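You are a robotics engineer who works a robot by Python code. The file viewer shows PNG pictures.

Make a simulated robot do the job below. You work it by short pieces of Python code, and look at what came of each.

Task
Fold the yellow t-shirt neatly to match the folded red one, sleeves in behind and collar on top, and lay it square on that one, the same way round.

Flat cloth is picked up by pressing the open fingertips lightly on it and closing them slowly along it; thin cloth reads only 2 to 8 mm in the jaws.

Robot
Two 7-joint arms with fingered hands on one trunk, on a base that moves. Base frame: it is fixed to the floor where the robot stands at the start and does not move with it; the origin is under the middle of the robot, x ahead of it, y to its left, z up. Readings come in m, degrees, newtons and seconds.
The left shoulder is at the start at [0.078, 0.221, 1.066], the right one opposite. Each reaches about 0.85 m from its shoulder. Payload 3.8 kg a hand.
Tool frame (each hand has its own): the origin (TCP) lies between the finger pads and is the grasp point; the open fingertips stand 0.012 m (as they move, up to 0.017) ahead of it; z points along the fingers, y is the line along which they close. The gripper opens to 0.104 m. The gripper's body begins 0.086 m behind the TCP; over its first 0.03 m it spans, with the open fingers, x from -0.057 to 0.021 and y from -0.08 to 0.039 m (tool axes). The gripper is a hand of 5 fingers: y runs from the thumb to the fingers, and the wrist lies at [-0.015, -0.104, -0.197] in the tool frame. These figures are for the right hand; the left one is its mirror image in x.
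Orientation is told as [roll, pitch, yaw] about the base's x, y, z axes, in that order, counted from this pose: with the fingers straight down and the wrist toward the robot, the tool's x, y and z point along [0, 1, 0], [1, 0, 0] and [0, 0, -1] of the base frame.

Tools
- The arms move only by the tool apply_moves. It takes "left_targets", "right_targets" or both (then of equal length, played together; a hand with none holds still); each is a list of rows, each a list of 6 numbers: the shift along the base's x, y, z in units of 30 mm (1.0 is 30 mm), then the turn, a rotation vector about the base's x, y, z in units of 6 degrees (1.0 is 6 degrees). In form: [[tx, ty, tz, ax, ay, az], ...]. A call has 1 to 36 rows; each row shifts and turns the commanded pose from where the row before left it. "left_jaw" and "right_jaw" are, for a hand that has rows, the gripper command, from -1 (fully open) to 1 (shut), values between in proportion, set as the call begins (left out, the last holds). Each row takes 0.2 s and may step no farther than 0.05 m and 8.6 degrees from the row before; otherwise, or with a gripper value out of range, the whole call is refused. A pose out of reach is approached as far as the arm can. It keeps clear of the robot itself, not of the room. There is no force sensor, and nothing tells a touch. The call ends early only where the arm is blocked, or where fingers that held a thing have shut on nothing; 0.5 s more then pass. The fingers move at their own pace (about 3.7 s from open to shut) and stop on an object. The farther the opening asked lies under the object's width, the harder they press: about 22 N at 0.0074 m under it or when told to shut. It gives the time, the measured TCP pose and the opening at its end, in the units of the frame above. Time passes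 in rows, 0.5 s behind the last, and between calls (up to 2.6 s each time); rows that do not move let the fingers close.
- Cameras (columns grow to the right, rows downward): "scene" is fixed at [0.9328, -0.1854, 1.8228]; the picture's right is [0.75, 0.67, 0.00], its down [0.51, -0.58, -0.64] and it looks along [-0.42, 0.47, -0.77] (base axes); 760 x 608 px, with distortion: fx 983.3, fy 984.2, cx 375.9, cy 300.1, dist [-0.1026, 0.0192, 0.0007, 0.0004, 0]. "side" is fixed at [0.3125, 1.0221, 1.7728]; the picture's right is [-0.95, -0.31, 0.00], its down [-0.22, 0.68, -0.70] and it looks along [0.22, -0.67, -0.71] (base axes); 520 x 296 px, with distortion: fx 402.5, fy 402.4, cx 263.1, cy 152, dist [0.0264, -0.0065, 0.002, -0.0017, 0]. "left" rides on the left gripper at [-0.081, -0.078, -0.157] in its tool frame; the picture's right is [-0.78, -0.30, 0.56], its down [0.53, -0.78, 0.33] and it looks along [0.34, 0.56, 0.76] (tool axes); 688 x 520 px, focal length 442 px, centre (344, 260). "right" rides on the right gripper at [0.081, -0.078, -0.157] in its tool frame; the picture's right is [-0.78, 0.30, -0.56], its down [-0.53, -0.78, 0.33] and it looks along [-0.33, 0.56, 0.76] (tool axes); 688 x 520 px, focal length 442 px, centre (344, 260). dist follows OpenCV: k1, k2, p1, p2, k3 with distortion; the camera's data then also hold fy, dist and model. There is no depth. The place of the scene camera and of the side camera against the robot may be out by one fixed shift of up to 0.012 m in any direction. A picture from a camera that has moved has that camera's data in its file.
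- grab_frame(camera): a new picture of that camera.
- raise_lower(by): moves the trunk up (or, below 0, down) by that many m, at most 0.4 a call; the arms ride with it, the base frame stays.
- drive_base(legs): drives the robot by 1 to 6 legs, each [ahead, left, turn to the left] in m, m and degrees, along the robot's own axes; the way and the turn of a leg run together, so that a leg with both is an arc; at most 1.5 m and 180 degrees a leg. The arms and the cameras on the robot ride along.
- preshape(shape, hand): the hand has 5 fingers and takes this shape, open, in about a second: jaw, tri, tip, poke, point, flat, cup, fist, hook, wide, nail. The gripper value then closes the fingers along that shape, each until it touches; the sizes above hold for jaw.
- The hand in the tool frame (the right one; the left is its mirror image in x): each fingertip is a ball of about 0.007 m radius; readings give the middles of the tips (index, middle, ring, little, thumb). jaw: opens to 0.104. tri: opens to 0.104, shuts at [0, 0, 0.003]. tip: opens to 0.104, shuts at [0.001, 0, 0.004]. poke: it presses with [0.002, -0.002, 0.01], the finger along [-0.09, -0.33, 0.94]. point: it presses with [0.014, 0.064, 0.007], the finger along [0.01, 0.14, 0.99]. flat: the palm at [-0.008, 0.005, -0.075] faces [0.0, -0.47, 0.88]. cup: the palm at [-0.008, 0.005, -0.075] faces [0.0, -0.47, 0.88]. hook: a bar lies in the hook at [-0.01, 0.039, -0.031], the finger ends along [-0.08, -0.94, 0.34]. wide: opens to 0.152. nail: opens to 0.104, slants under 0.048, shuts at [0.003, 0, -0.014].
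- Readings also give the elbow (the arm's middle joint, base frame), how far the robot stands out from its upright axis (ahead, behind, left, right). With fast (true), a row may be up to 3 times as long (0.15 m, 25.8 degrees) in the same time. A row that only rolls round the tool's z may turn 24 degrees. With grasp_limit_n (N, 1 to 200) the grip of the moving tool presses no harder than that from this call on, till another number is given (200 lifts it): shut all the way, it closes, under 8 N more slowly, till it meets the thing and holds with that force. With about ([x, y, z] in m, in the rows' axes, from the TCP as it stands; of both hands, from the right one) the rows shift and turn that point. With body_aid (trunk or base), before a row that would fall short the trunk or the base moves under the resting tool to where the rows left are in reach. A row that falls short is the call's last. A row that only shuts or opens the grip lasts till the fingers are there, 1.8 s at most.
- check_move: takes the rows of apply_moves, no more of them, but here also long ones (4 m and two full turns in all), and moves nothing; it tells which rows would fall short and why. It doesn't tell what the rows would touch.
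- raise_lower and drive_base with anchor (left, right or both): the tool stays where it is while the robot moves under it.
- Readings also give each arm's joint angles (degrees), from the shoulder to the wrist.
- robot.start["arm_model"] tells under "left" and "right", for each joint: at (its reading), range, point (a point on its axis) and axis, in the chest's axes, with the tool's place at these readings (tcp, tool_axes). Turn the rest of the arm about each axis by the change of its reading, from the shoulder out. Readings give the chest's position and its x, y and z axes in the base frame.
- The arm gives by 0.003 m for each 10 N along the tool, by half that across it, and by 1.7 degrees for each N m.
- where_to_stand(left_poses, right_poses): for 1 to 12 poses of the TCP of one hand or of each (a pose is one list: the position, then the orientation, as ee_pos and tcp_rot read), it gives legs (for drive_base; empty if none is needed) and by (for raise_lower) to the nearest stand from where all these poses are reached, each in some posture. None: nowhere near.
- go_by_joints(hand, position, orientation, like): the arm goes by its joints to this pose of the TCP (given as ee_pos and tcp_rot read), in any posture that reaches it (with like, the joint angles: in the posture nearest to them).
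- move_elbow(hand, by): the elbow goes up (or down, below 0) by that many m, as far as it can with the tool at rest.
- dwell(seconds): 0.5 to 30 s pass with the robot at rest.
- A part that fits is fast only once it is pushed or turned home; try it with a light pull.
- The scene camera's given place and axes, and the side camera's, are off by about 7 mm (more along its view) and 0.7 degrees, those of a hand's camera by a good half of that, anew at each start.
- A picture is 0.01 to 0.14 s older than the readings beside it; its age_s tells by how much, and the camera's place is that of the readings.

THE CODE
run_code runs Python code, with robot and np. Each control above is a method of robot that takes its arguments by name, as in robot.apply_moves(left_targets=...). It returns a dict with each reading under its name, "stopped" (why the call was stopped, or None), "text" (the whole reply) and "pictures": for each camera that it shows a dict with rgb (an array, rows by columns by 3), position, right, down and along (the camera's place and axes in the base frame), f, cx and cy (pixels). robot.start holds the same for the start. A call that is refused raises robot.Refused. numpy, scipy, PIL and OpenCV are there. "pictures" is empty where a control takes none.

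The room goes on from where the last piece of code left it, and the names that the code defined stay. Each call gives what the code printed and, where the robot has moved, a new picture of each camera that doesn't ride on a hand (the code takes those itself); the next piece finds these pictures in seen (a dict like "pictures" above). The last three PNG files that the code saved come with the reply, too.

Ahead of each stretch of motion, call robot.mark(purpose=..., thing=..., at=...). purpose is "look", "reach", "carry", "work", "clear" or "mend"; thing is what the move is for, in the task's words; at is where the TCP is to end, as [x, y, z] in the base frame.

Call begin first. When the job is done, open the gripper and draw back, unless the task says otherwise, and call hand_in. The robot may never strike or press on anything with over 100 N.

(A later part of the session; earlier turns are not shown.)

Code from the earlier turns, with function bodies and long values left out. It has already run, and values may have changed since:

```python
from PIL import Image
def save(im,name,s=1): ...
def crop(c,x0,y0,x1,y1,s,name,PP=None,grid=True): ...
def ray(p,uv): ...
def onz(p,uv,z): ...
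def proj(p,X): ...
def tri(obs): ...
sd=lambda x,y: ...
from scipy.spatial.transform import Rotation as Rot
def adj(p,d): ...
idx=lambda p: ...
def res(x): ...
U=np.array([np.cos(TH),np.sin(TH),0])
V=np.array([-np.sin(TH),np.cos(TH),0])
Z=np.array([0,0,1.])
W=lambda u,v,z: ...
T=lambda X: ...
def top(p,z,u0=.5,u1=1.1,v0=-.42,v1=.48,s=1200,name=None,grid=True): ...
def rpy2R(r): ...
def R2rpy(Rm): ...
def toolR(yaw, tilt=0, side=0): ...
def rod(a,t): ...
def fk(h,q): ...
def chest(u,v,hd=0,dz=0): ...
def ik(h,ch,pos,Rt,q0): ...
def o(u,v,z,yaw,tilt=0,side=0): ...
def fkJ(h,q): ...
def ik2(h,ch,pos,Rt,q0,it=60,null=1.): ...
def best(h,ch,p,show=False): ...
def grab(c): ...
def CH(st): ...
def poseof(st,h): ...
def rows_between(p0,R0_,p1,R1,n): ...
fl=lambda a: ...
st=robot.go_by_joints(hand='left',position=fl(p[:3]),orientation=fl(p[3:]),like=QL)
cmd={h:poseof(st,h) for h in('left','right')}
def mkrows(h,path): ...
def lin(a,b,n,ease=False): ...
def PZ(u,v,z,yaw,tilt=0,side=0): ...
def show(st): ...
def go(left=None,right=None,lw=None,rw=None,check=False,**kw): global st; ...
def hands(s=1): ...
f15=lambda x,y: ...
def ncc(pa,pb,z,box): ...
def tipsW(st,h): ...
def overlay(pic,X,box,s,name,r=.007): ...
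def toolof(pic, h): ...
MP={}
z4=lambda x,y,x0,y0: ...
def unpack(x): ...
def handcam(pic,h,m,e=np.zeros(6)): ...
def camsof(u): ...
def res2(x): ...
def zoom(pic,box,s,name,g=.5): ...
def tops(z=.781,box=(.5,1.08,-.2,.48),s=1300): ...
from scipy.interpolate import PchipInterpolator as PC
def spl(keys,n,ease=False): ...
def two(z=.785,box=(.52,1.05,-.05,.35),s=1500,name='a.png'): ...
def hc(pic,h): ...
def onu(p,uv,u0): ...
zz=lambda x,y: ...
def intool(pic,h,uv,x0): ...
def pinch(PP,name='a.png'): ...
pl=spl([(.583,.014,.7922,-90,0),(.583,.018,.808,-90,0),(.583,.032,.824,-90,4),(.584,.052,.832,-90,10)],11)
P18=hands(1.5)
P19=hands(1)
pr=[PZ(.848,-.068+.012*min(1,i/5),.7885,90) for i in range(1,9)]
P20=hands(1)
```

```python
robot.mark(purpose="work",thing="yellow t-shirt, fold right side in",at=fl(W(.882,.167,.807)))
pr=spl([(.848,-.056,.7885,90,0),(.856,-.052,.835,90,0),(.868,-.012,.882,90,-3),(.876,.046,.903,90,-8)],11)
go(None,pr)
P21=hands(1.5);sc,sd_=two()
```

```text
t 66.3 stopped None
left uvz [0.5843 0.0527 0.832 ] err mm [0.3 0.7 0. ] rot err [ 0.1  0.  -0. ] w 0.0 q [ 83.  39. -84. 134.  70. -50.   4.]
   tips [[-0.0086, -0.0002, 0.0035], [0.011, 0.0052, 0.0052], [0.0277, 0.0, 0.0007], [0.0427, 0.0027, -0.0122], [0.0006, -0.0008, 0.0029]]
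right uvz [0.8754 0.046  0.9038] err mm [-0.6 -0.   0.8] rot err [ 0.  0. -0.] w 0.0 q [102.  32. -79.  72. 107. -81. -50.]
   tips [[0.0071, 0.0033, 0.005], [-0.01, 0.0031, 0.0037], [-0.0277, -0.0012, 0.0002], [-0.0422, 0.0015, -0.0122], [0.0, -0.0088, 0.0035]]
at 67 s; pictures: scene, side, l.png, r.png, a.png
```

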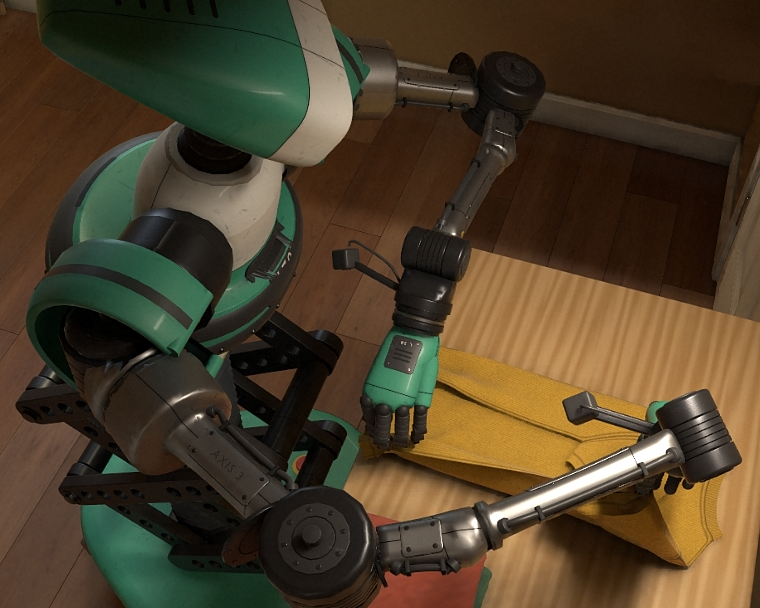

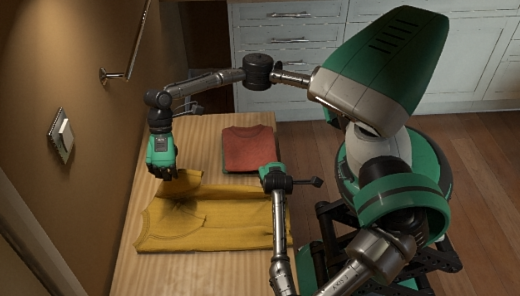

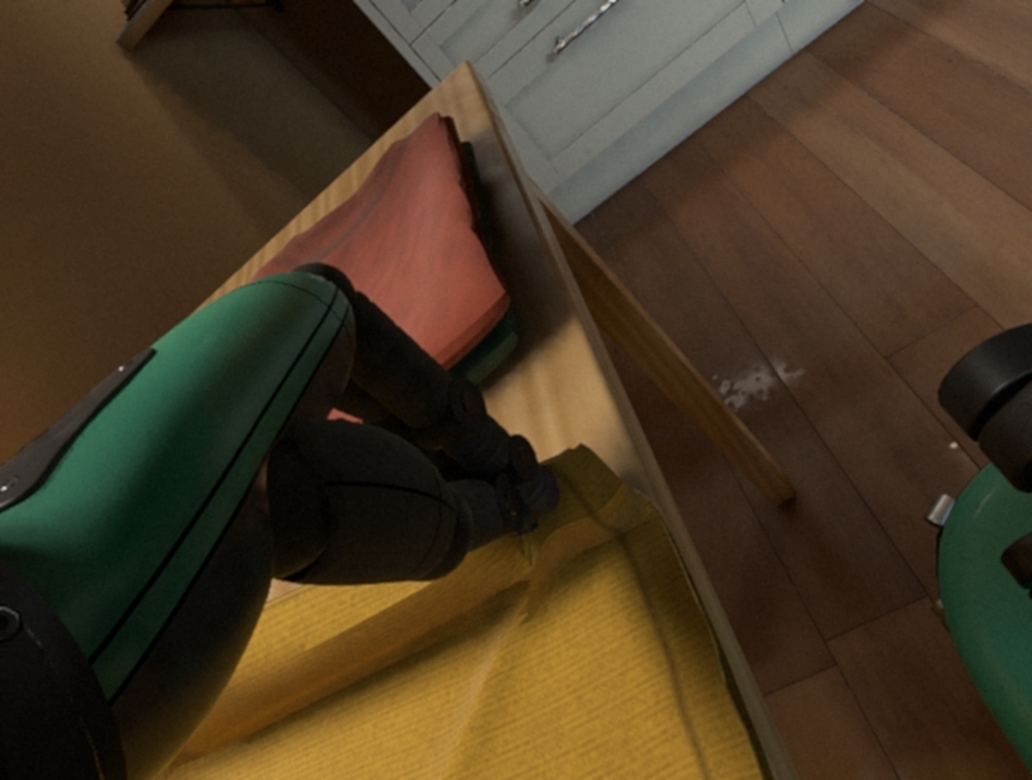

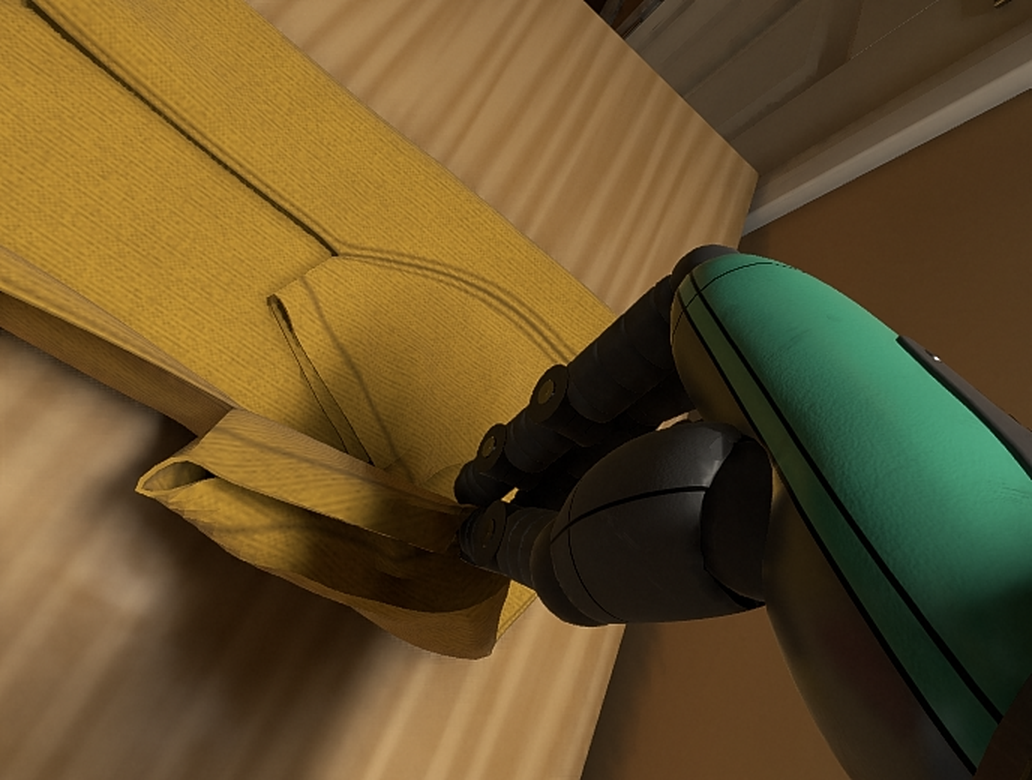

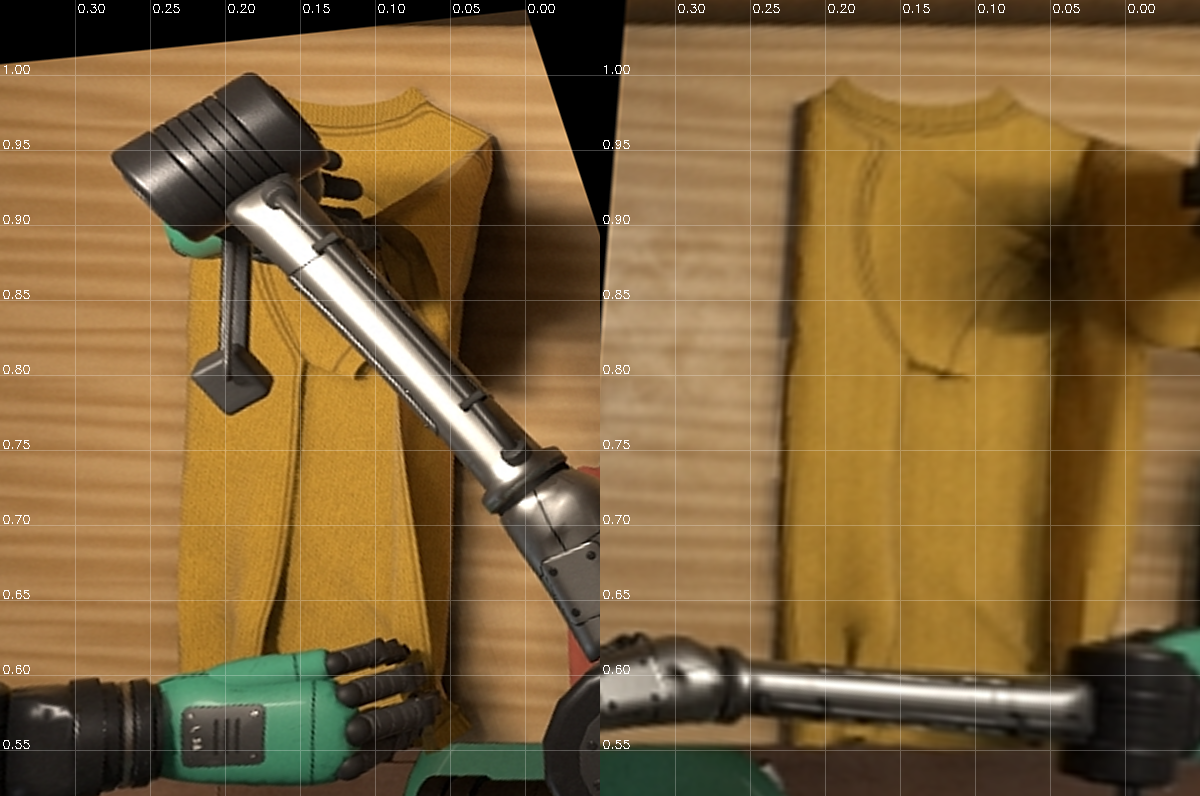

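```python
pr=spl([(.876,.046,.903,90,-8),(.879,.095,.888,90,-16),(.881,.138,.85,90,-24),(.882,.166,.810,90,-30)],11)
pl=spl([(.584,.052,.832,-90,10),(.584,.066,.828,-90,16),(.584,.078,.818,-90,22),(.584,.086,.807,-90,26)],11)
go(pl,pr)
P22=hands(1.5);sc,sd_=two()
```

```text
t 69.4 stopped None
left uvz [0.5839 0.0867 0.8071] err mm [-0.1  0.7  0.1] rot err [ 0.   0.2 -0.1] w 0.0 q [ 71.  56. -85. 136.  83. -27. -24.]
   tips [[-0.0086, -0.0002, 0.0035], [0.011, 0.0052, 0.0052], [0.0277, 0.0, 0.0007], [0.0427, 0.0027, -0.0122], [0.0017, -0.0007, 0.0032]]
right uvz [0.8816 0.1655 0.8107] err mm [-0.4 -0.5  0.7] rot err [ 0.1 -0.2 -0.1] w 0.0 q [102.  -2. -93.  44.  96. -81. -44.]
   tips [[0.0071, 0.0033, 0.005], [-0.01, 0.0031, 0.0037], [-0.0277, -0.0012, 0.0002], [-0.0422, 0.0015, -0.0122], [-0.0002, -0.0067, 0.0041]]
at 69 s; pictures: scene, side, l.png, r.png, a.png
```

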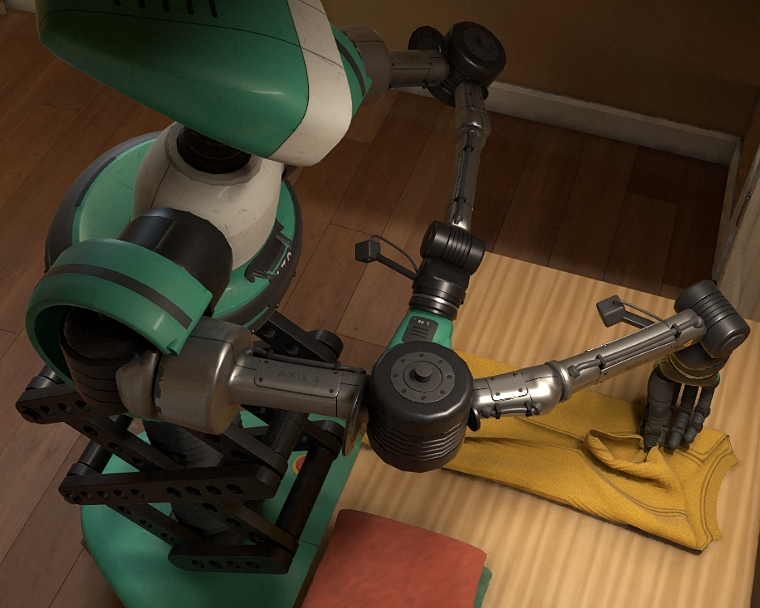

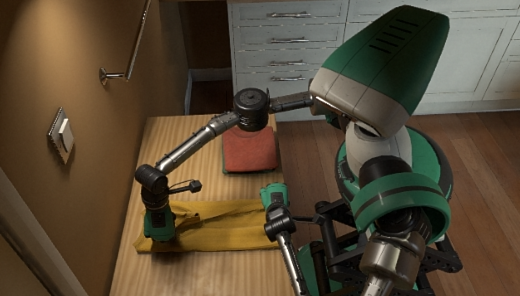

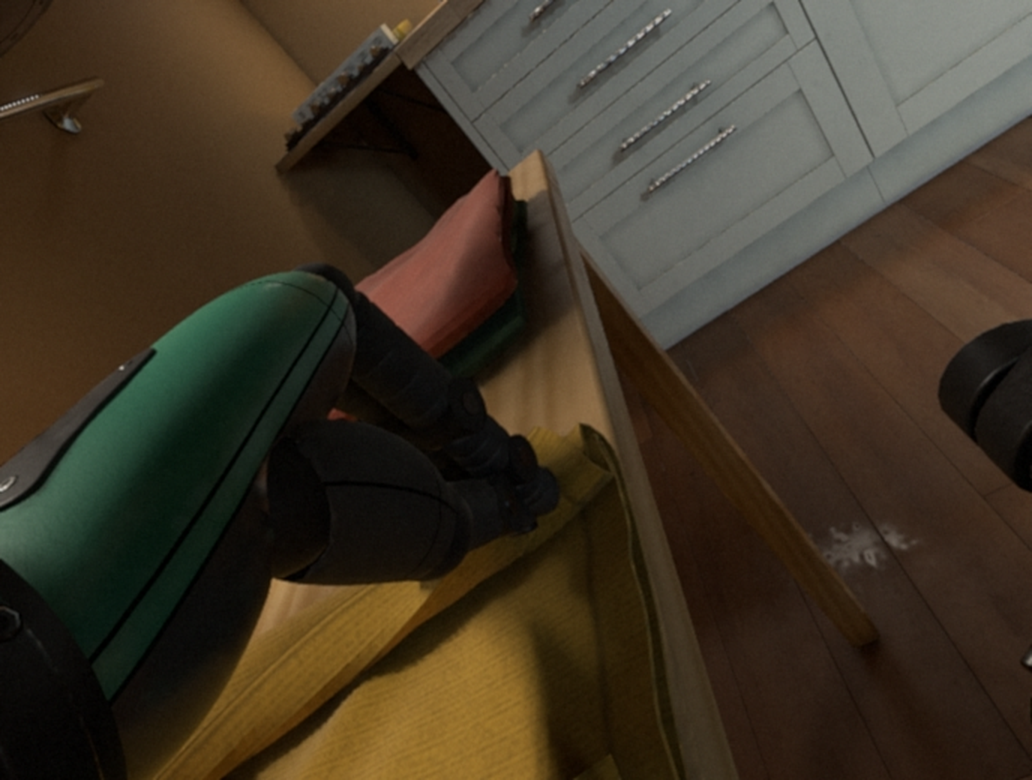

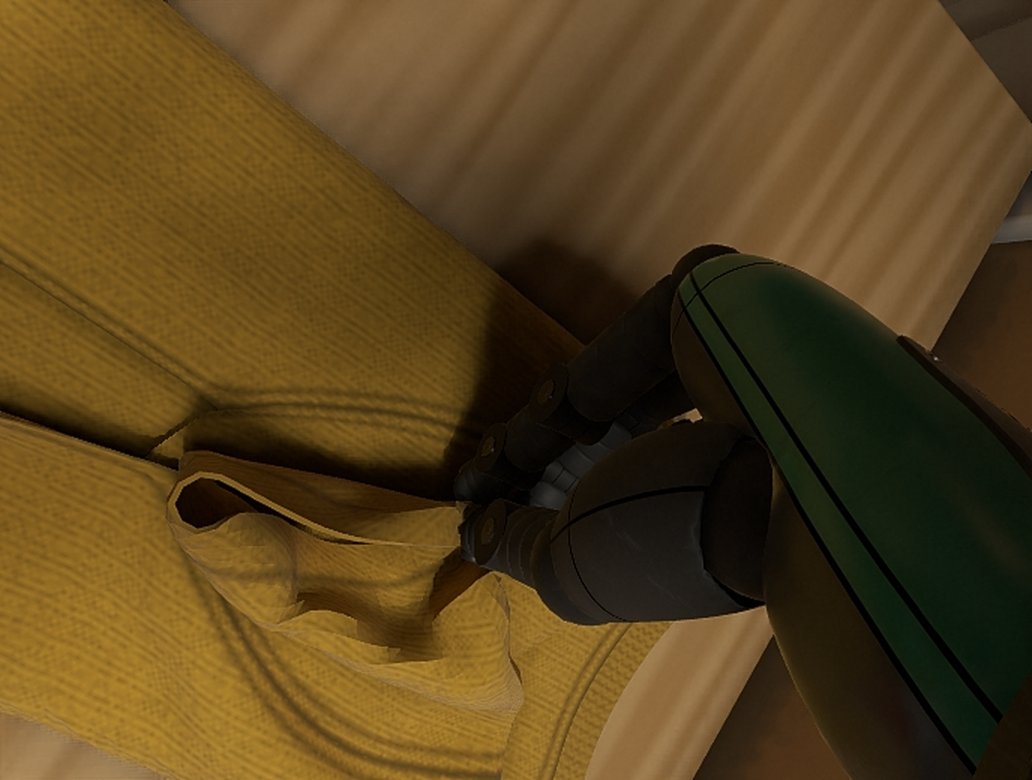

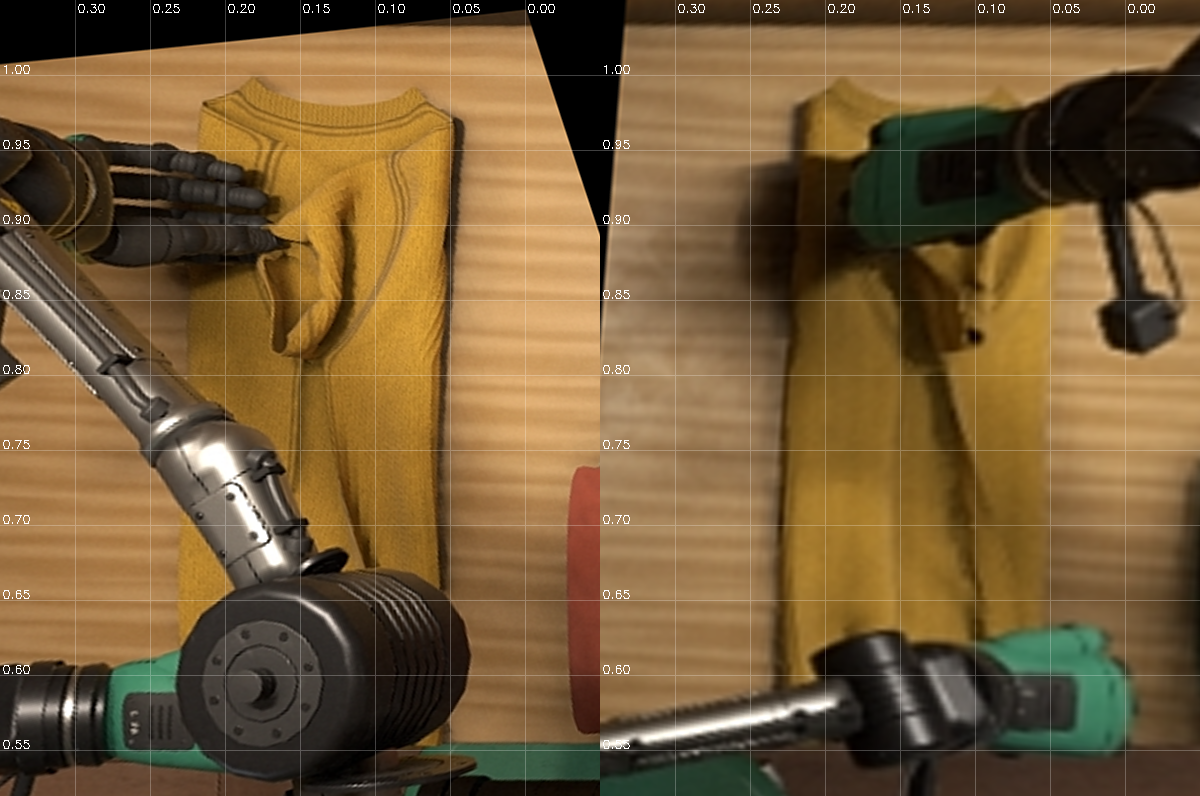

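```python
zoom(P22['left'],(240,230,520,520),4,'a.png',.45)
zoom(sc,(560,390,750,560),5,'b.png',.8)
top(hc(P22['left'],'left'),.79,.52,.72,0,.16,4500,'c.png');
```

```text
at 69 s; pictures: a.png, b.png, c.png
```

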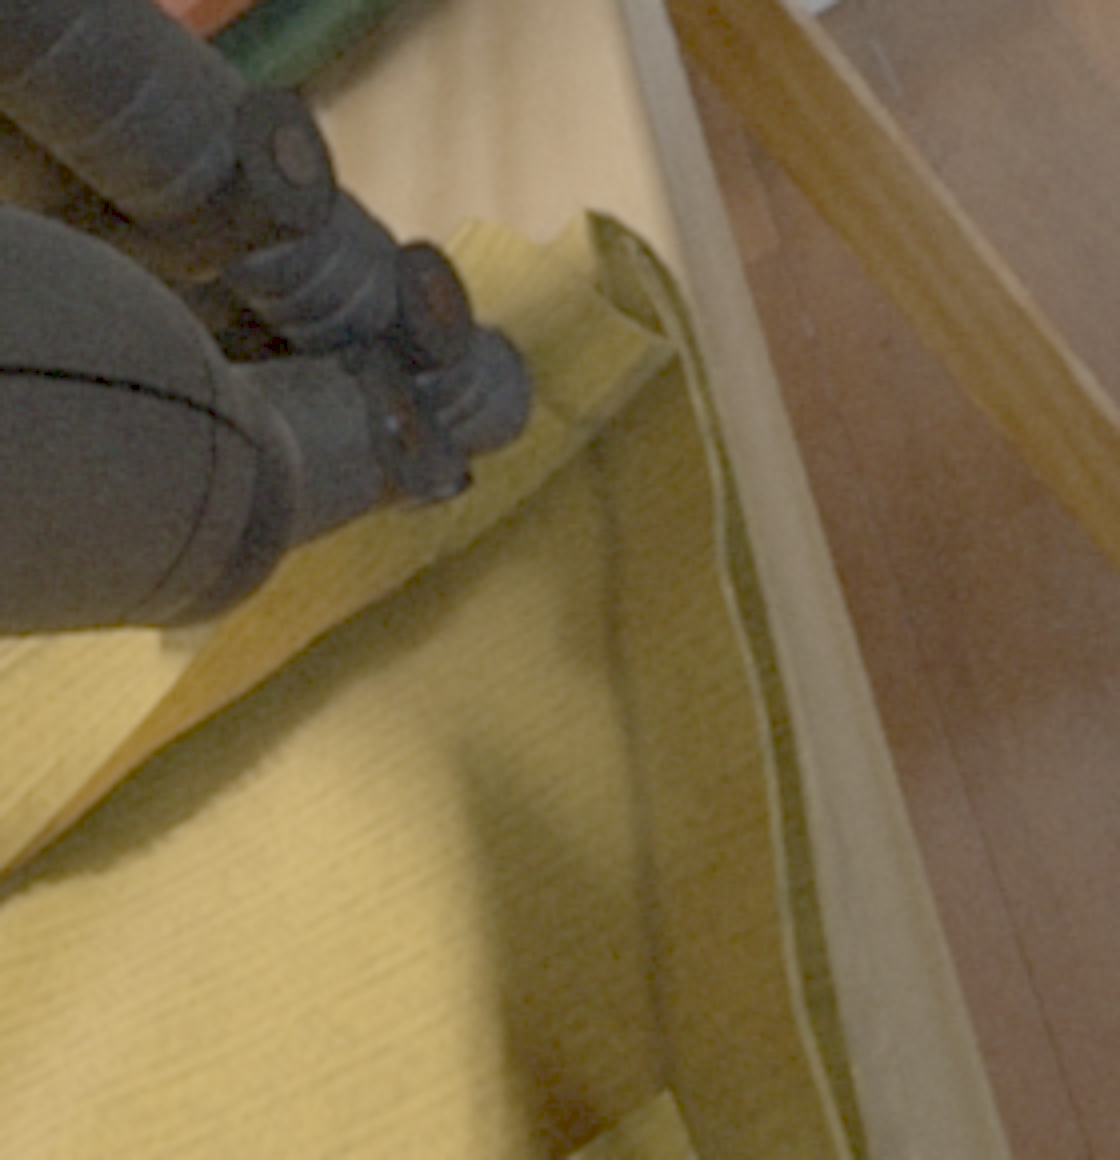

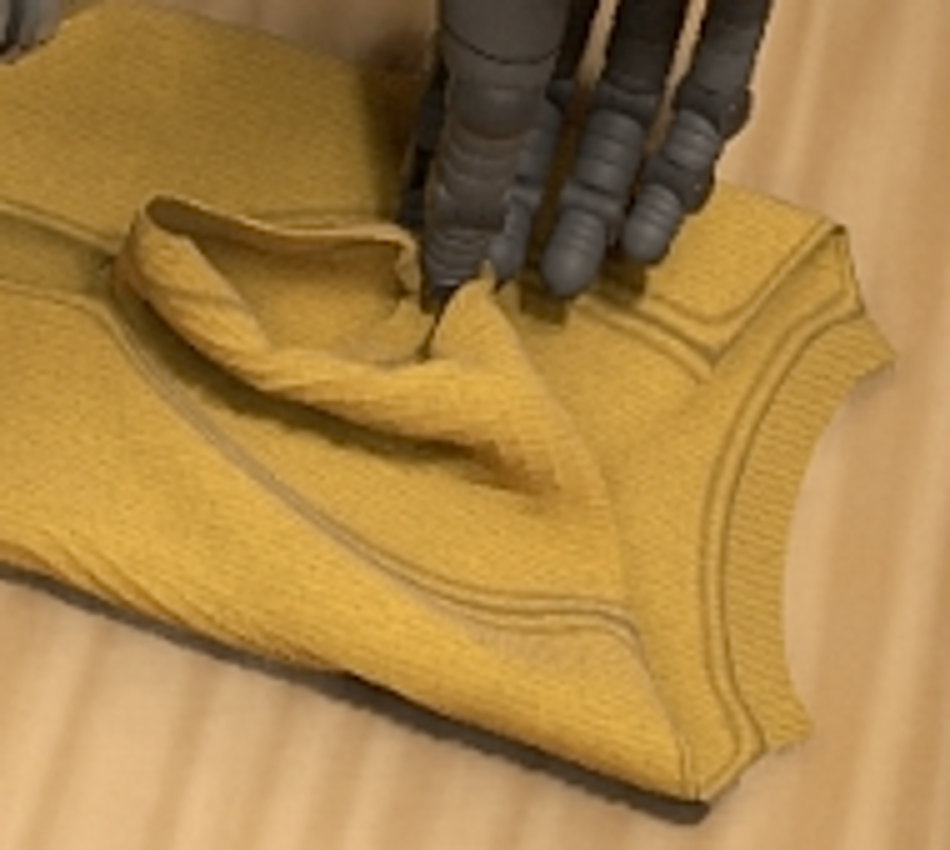

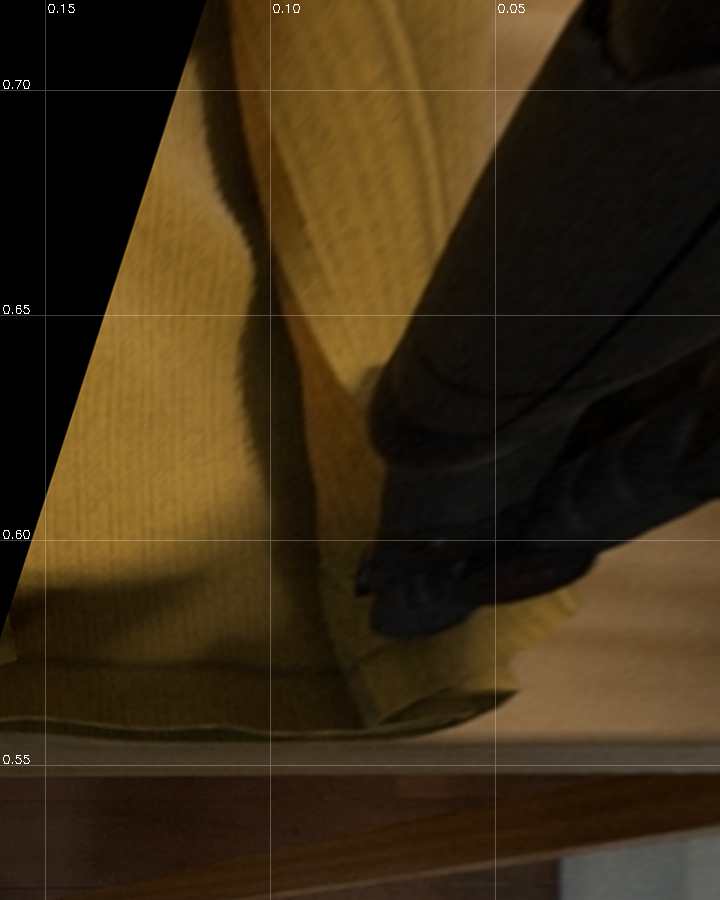

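```python
robot.mark(purpose="clear",thing="yellow t-shirt, let go of right side",at=fl(W(.882,.16,.845)))
pr=spl([(.882,.166,.810,90,-30),(.882,.169,.813,90,-27),(.882,.172,.822,90,-20),(.882,.168,.838,90,-10),(.882,.16,.848,90,0)],11)
pl=spl([(.584,.086,.807,-90,26),(.584,.089,.810,-90,23),(.584,.092,.819,-90,17),(.584,.085,.833,-90,8),(.584,.075,.84,-90,0)],11)
go(pl,pr,lw=.026,rw=.026)
P23=hands(1.5);sc,sd_=two()
```

```text
t 72.1 stopped None
left uvz [0.5848 0.0758 0.8392] err mm [ 0.8  0.8 -0.8] rot err [-0.1  0.2  0.1] w 0.0255 q [ 89.  36. -83. 133.  76. -60.   6.]
   tips [[-0.0058, 0.0196, 0.0044], [0.0114, 0.0196, 0.0034], [0.0277, 0.0207, 0.0002], [0.0419, 0.0227, -0.0128], [-0.0008, -0.0214, 0.0034]]
right uvz [0.8812 0.1592 0.8491] err mm [-0.8 -0.8  1.1] rot err [0.  0.2 0. ] w 0.0281 q [ 95.  19. -79.  65. 107. -69. -50.]
   tips [[0.0055, 0.0193, 0.0038], [-0.0108, 0.0197, 0.0036], [-0.0265, 0.0201, -0.0003], [-0.0431, 0.0235, -0.0123], [0.0, -0.0212, 0.0024]]
at 72 s; pictures: scene, side, l.png, r.png, a.png
```

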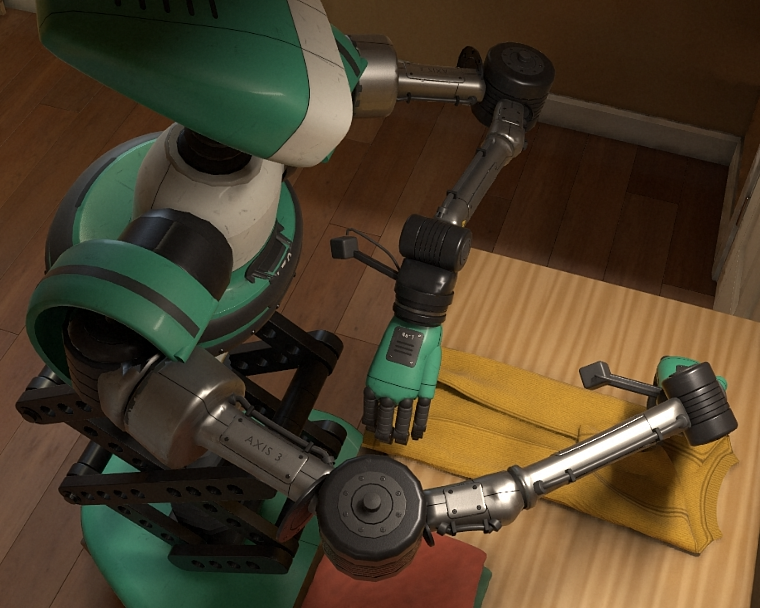

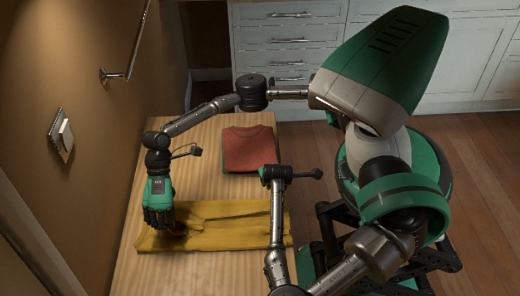

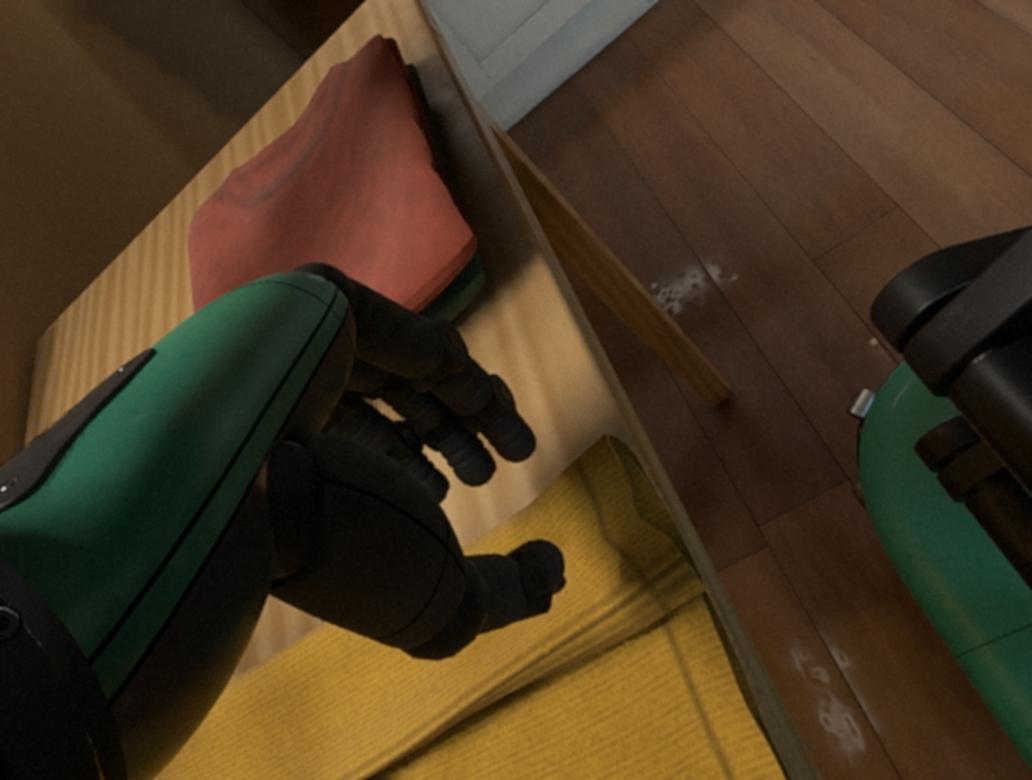

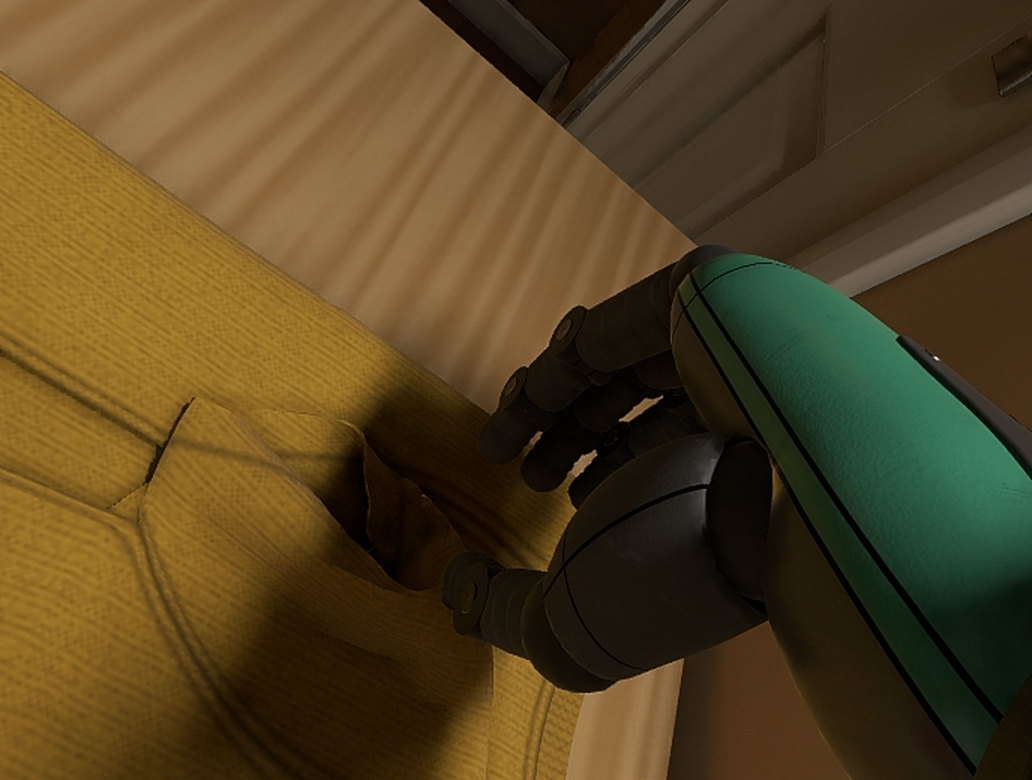

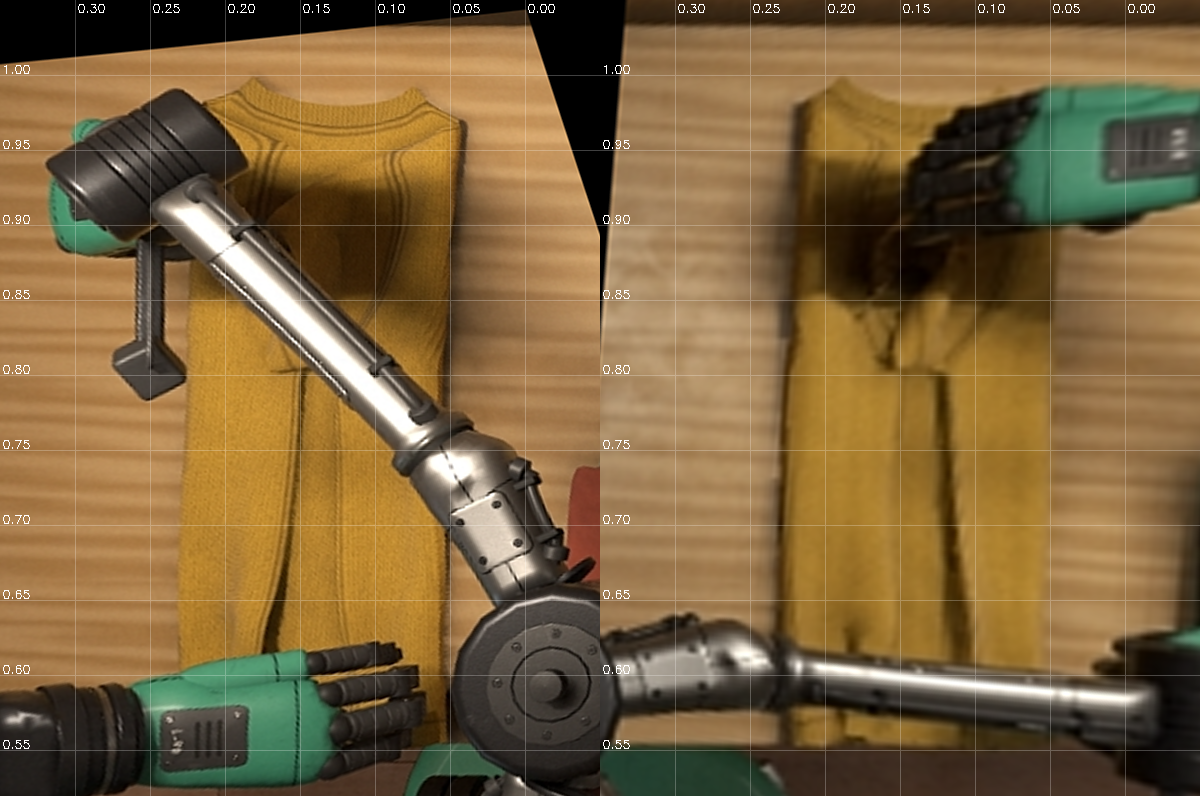

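```python
zoom(P23['right'],(60,230,400,500),3,'a.png',.45)
top(hc(P23['left'],'left'),.787,.52,.72,0.0,.2,4500,'b.png')
top(hc(P23['right'],'right'),.79,.76,1.0,0.05,.26,4000,'c.png');
```

```text
at 72 s; pictures: a.png, b.png, c.png
```

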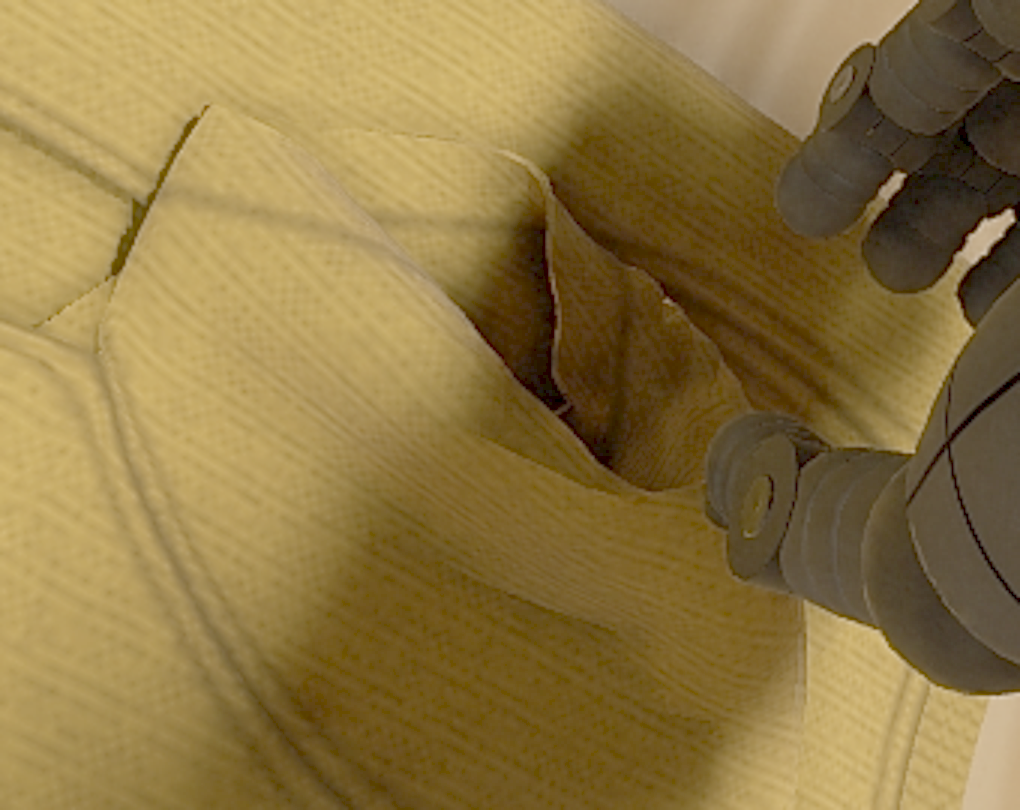

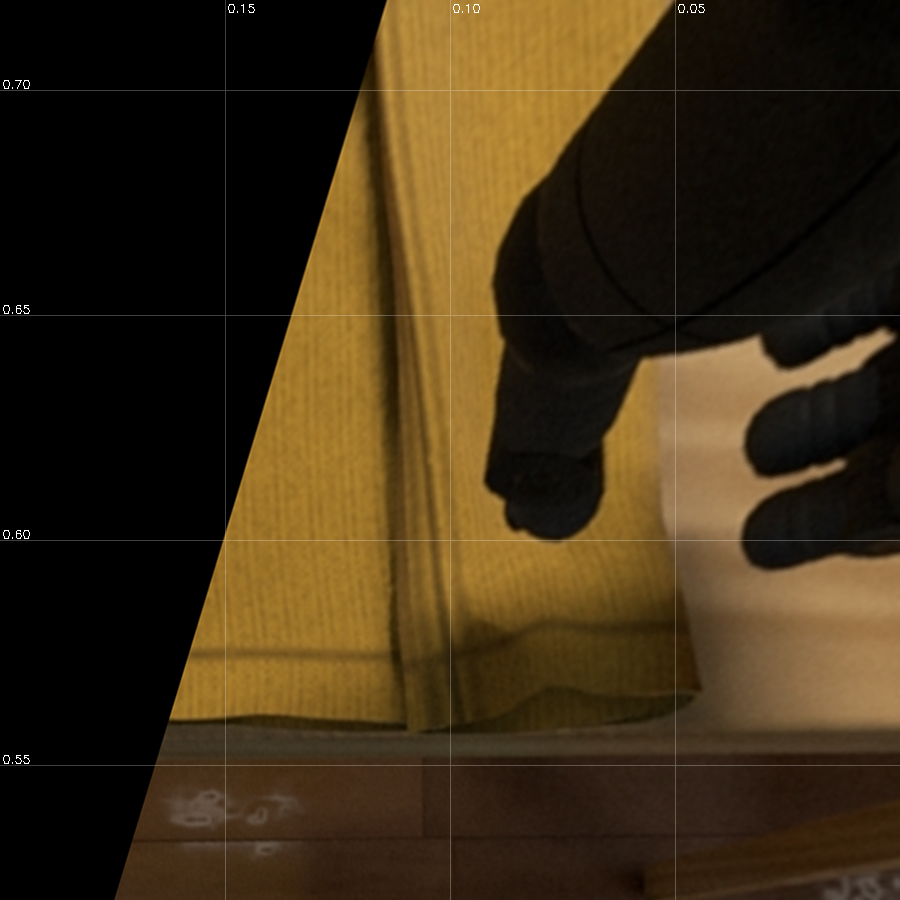

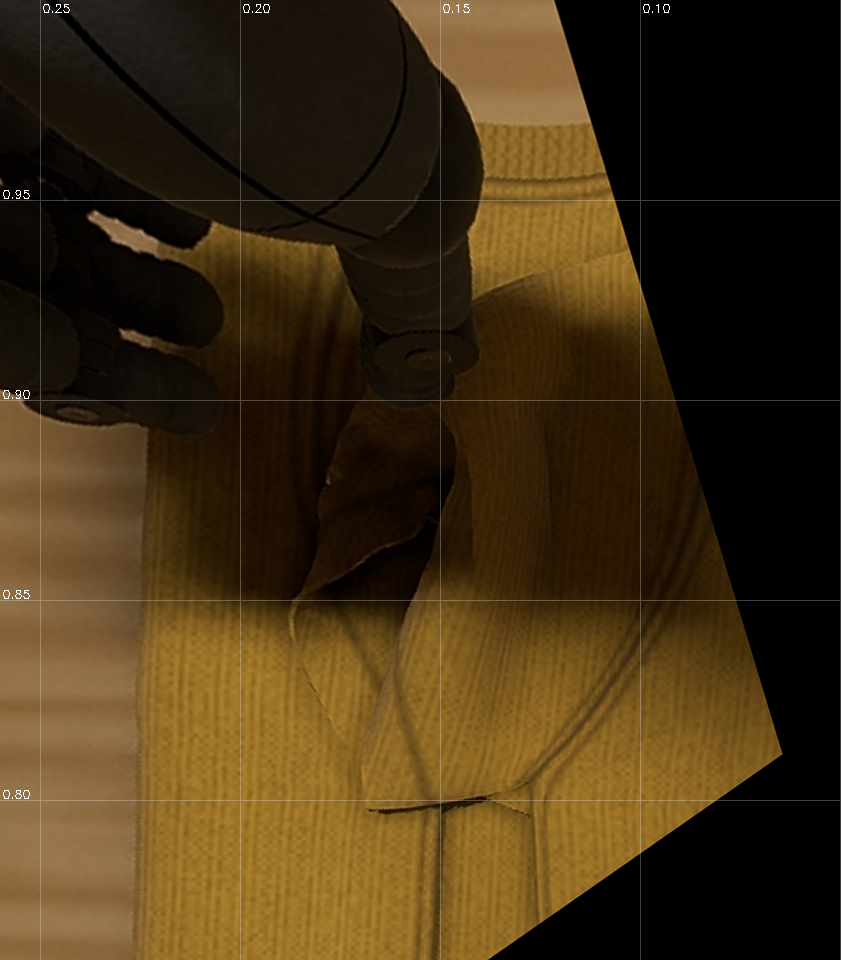

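```python
def R2(yaw,lean,pitch,spin=0):
    return Rot.from_rotvec(Z*np.radians(spin)).as_matrix()@Rot.from_rotvec(-V*np.radians(pitch)).as_matrix()@Rot.from_rotvec(-U*np.radians(lean)).as_matrix()@toolR(yaw)
def P2_(u,v,z,yaw,lean=0,pitch=0,spin=0): return (W(u,v,z),R2(yaw,lean,pitch,spin))
def spl2(keys,n,ease=False):
    K=np.array([list(k)+[0]*(7-len(k)) for k in keys],float);f=PC(np.linspace(0,1,len(K)),K)
    s=np.arange(1,n+1)/n
    if ease: s=(1-np.cos(np.pi*s))/2
    return [P2_(*f(x)) for x in s]
def camgap(pl,pr):
    return min(np.linalg.norm(a[0]+a[1]@MP['left']-b[0]-b[1]@MP['right']) for a,b in zip(pl,pr))
pl=spl2([(.584,.075,.84,-90,0),(.65,.15,.875,-72,3),(.77,.215,.885,-47,7),(.90,.215,.87,-22,10),(.955,.204,.835,-8,12)],18)
pr=spl2([(.882,.16,.848,90,0),(.895,.10,.875,66,-3),(.915,.06,.875,42,-7),(.933,.058,.86,20,-10),(.94,.065,.835,8,-12)],18)
print(camgap(pl,pr))
go(pl,pr,check=True)
ch=CH(st)
for h,pp in(('left',pl),('right',pr)):
    q=np.array(st[h+'_joint angles'])
    for p in pp[2::3]:
        q,e,J=ik2(h,ch,*p,q,it=20,null=.3);print(h,q.round(0),round(e,1),T(J[3]).round(2),T(J[5]).round(2))
```

```text
0.06972922445252788
every row is in reach
left fingertips at the last pose, as now bent (base frame): [[0.825, 0.553, 0.833], [0.821, 0.569, 0.83], [0.818, 0.587, 0.83], [0.815, 0.603, 0.839], [0.784, 0.549, 0.832]]
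right fingertips at the last pose, as now bent (base frame): [[0.857, 0.435, 0.834], [0.865, 0.421, 0.83], [0.874, 0.407, 0.831], [0.885, 0.393, 0.839], [0.825, 0.409, 0.832]]
left [ 89.  49. -77. 137.  80. -59.   8.] 0.0 [0.56 0.56 1.02] [0.62 0.24 1.06]
left [ 88.  59. -73. 133.  82. -57.  10.] 0.0 [0.53 0.59 1.03] [0.65 0.29 1.07]
left [ 88.  59. -72. 122.  79. -56.  17.] 0.0 [0.53 0.59 1.03] [0.71 0.32 1.07]
left [ 89.  48. -73. 105.  69. -58.  31.] 0.0 [0.57 0.56 1.02] [0.78 0.31 1.06]
left [ 89.  40. -73.  92.  63. -59.  40.] 0.0 [0.59 0.52 1.01] [0.83 0.29 1.05]
left [ 88.  33. -74.  83.  58. -59.  47.] 0.0 [0.61 0.49 1.  ] [0.85 0.27 1.02]
right [ 95.  30. -77.  76. 101. -63. -33.] 0.0 [ 0.62 -0.2   1.03] [0.88 0.01 1.06]
right [ 94.  37. -77.  83.  94. -57. -15.] 0.0 [ 0.61 -0.24  1.03] [ 0.86 -0.03  1.06]
right [ 94.  41. -77.  87.  85. -54.   4.] 0.0 [ 0.6  -0.25  1.03] [ 0.85 -0.04  1.06]
right [ 94.  41. -79.  89.  73. -54.  26.] 0.0 [ 0.6  -0.25  1.03] [ 0.84 -0.03  1.05]
right [ 93.  39. -79.  89.  65. -56.  42.] 0.0 [ 0.6  -0.25  1.02] [ 0.84 -0.02  1.04]
right [ 91.  37. -79.  88.  59. -57.  52.] 0.0 [ 0.6  -0.24  1.01] [ 0.84 -0.    1.02]
at 72 s; pictures: scene, side
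```

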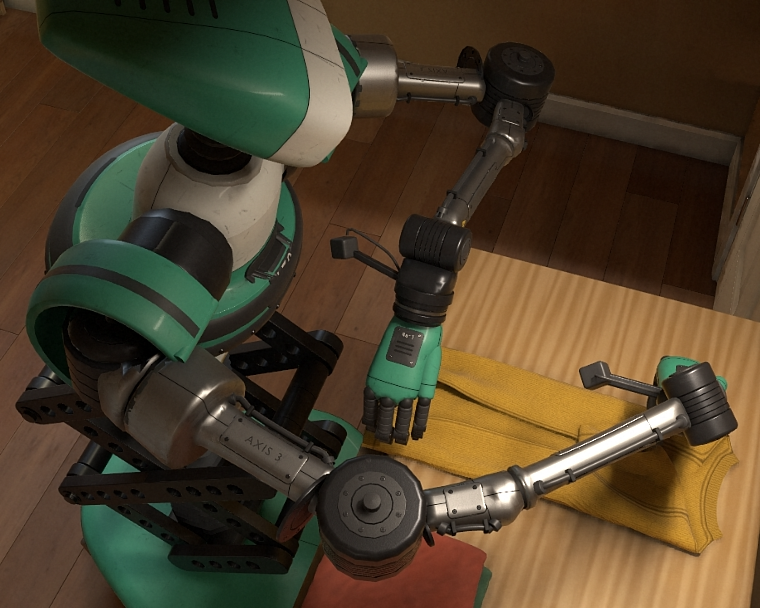

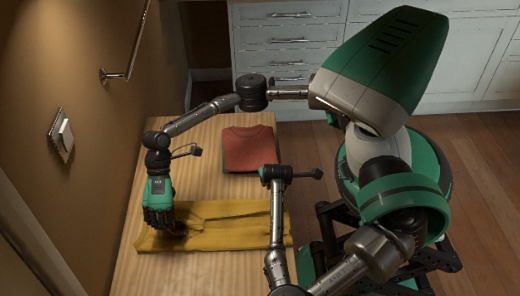

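```python
robot.mark(purpose="reach",thing="yellow t-shirt, shoulder corners",at=fl(W(.955,.204,.797)))
go(pl,pr,lw=.04,rw=.04)
P24=hands(1.5)
a=top(hc(P24['left'],'left'),.788,.78,1.04,.10,.28,3000);b=top(hc(P24['right'],'right'),.786,.78,1.04,-.01,.17,3000)
Image.fromarray(np.hstack([a,b])).save('a.png')
```

```text
t 76.1 stopped None
left uvz [0.9558 0.2042 0.8344] err mm [ 0.8  0.2 -0.6] rot err [-0.   0.1 -0.1] w 0.0384 q [ 91.  34. -78.  82.  60. -57.  48.]
   tips [[-0.0059, 0.0274, 0.0041], [0.0104, 0.027, 0.0046], [0.0278, 0.0279, -0.0001], [0.0428, 0.0308, -0.012], [0.0002, -0.0286, 0.0025]]
right uvz [0.9392 0.0653 0.8353] err mm [-0.8  0.3  0.3] rot err [-0.1  0.2  0.2] w 0.0391 q [ 98.  38. -89.  88.  64. -53.  54.]
   tips [[0.0057, 0.0279, 0.0039], [-0.0105, 0.0271, 0.0034], [-0.0275, 0.0284, 0.0003], [-0.0427, 0.029, -0.0115], [-0.0007, -0.0286, 0.0032]]
at 76 s; pictures: scene, side, l.png, r.png, a.png
```

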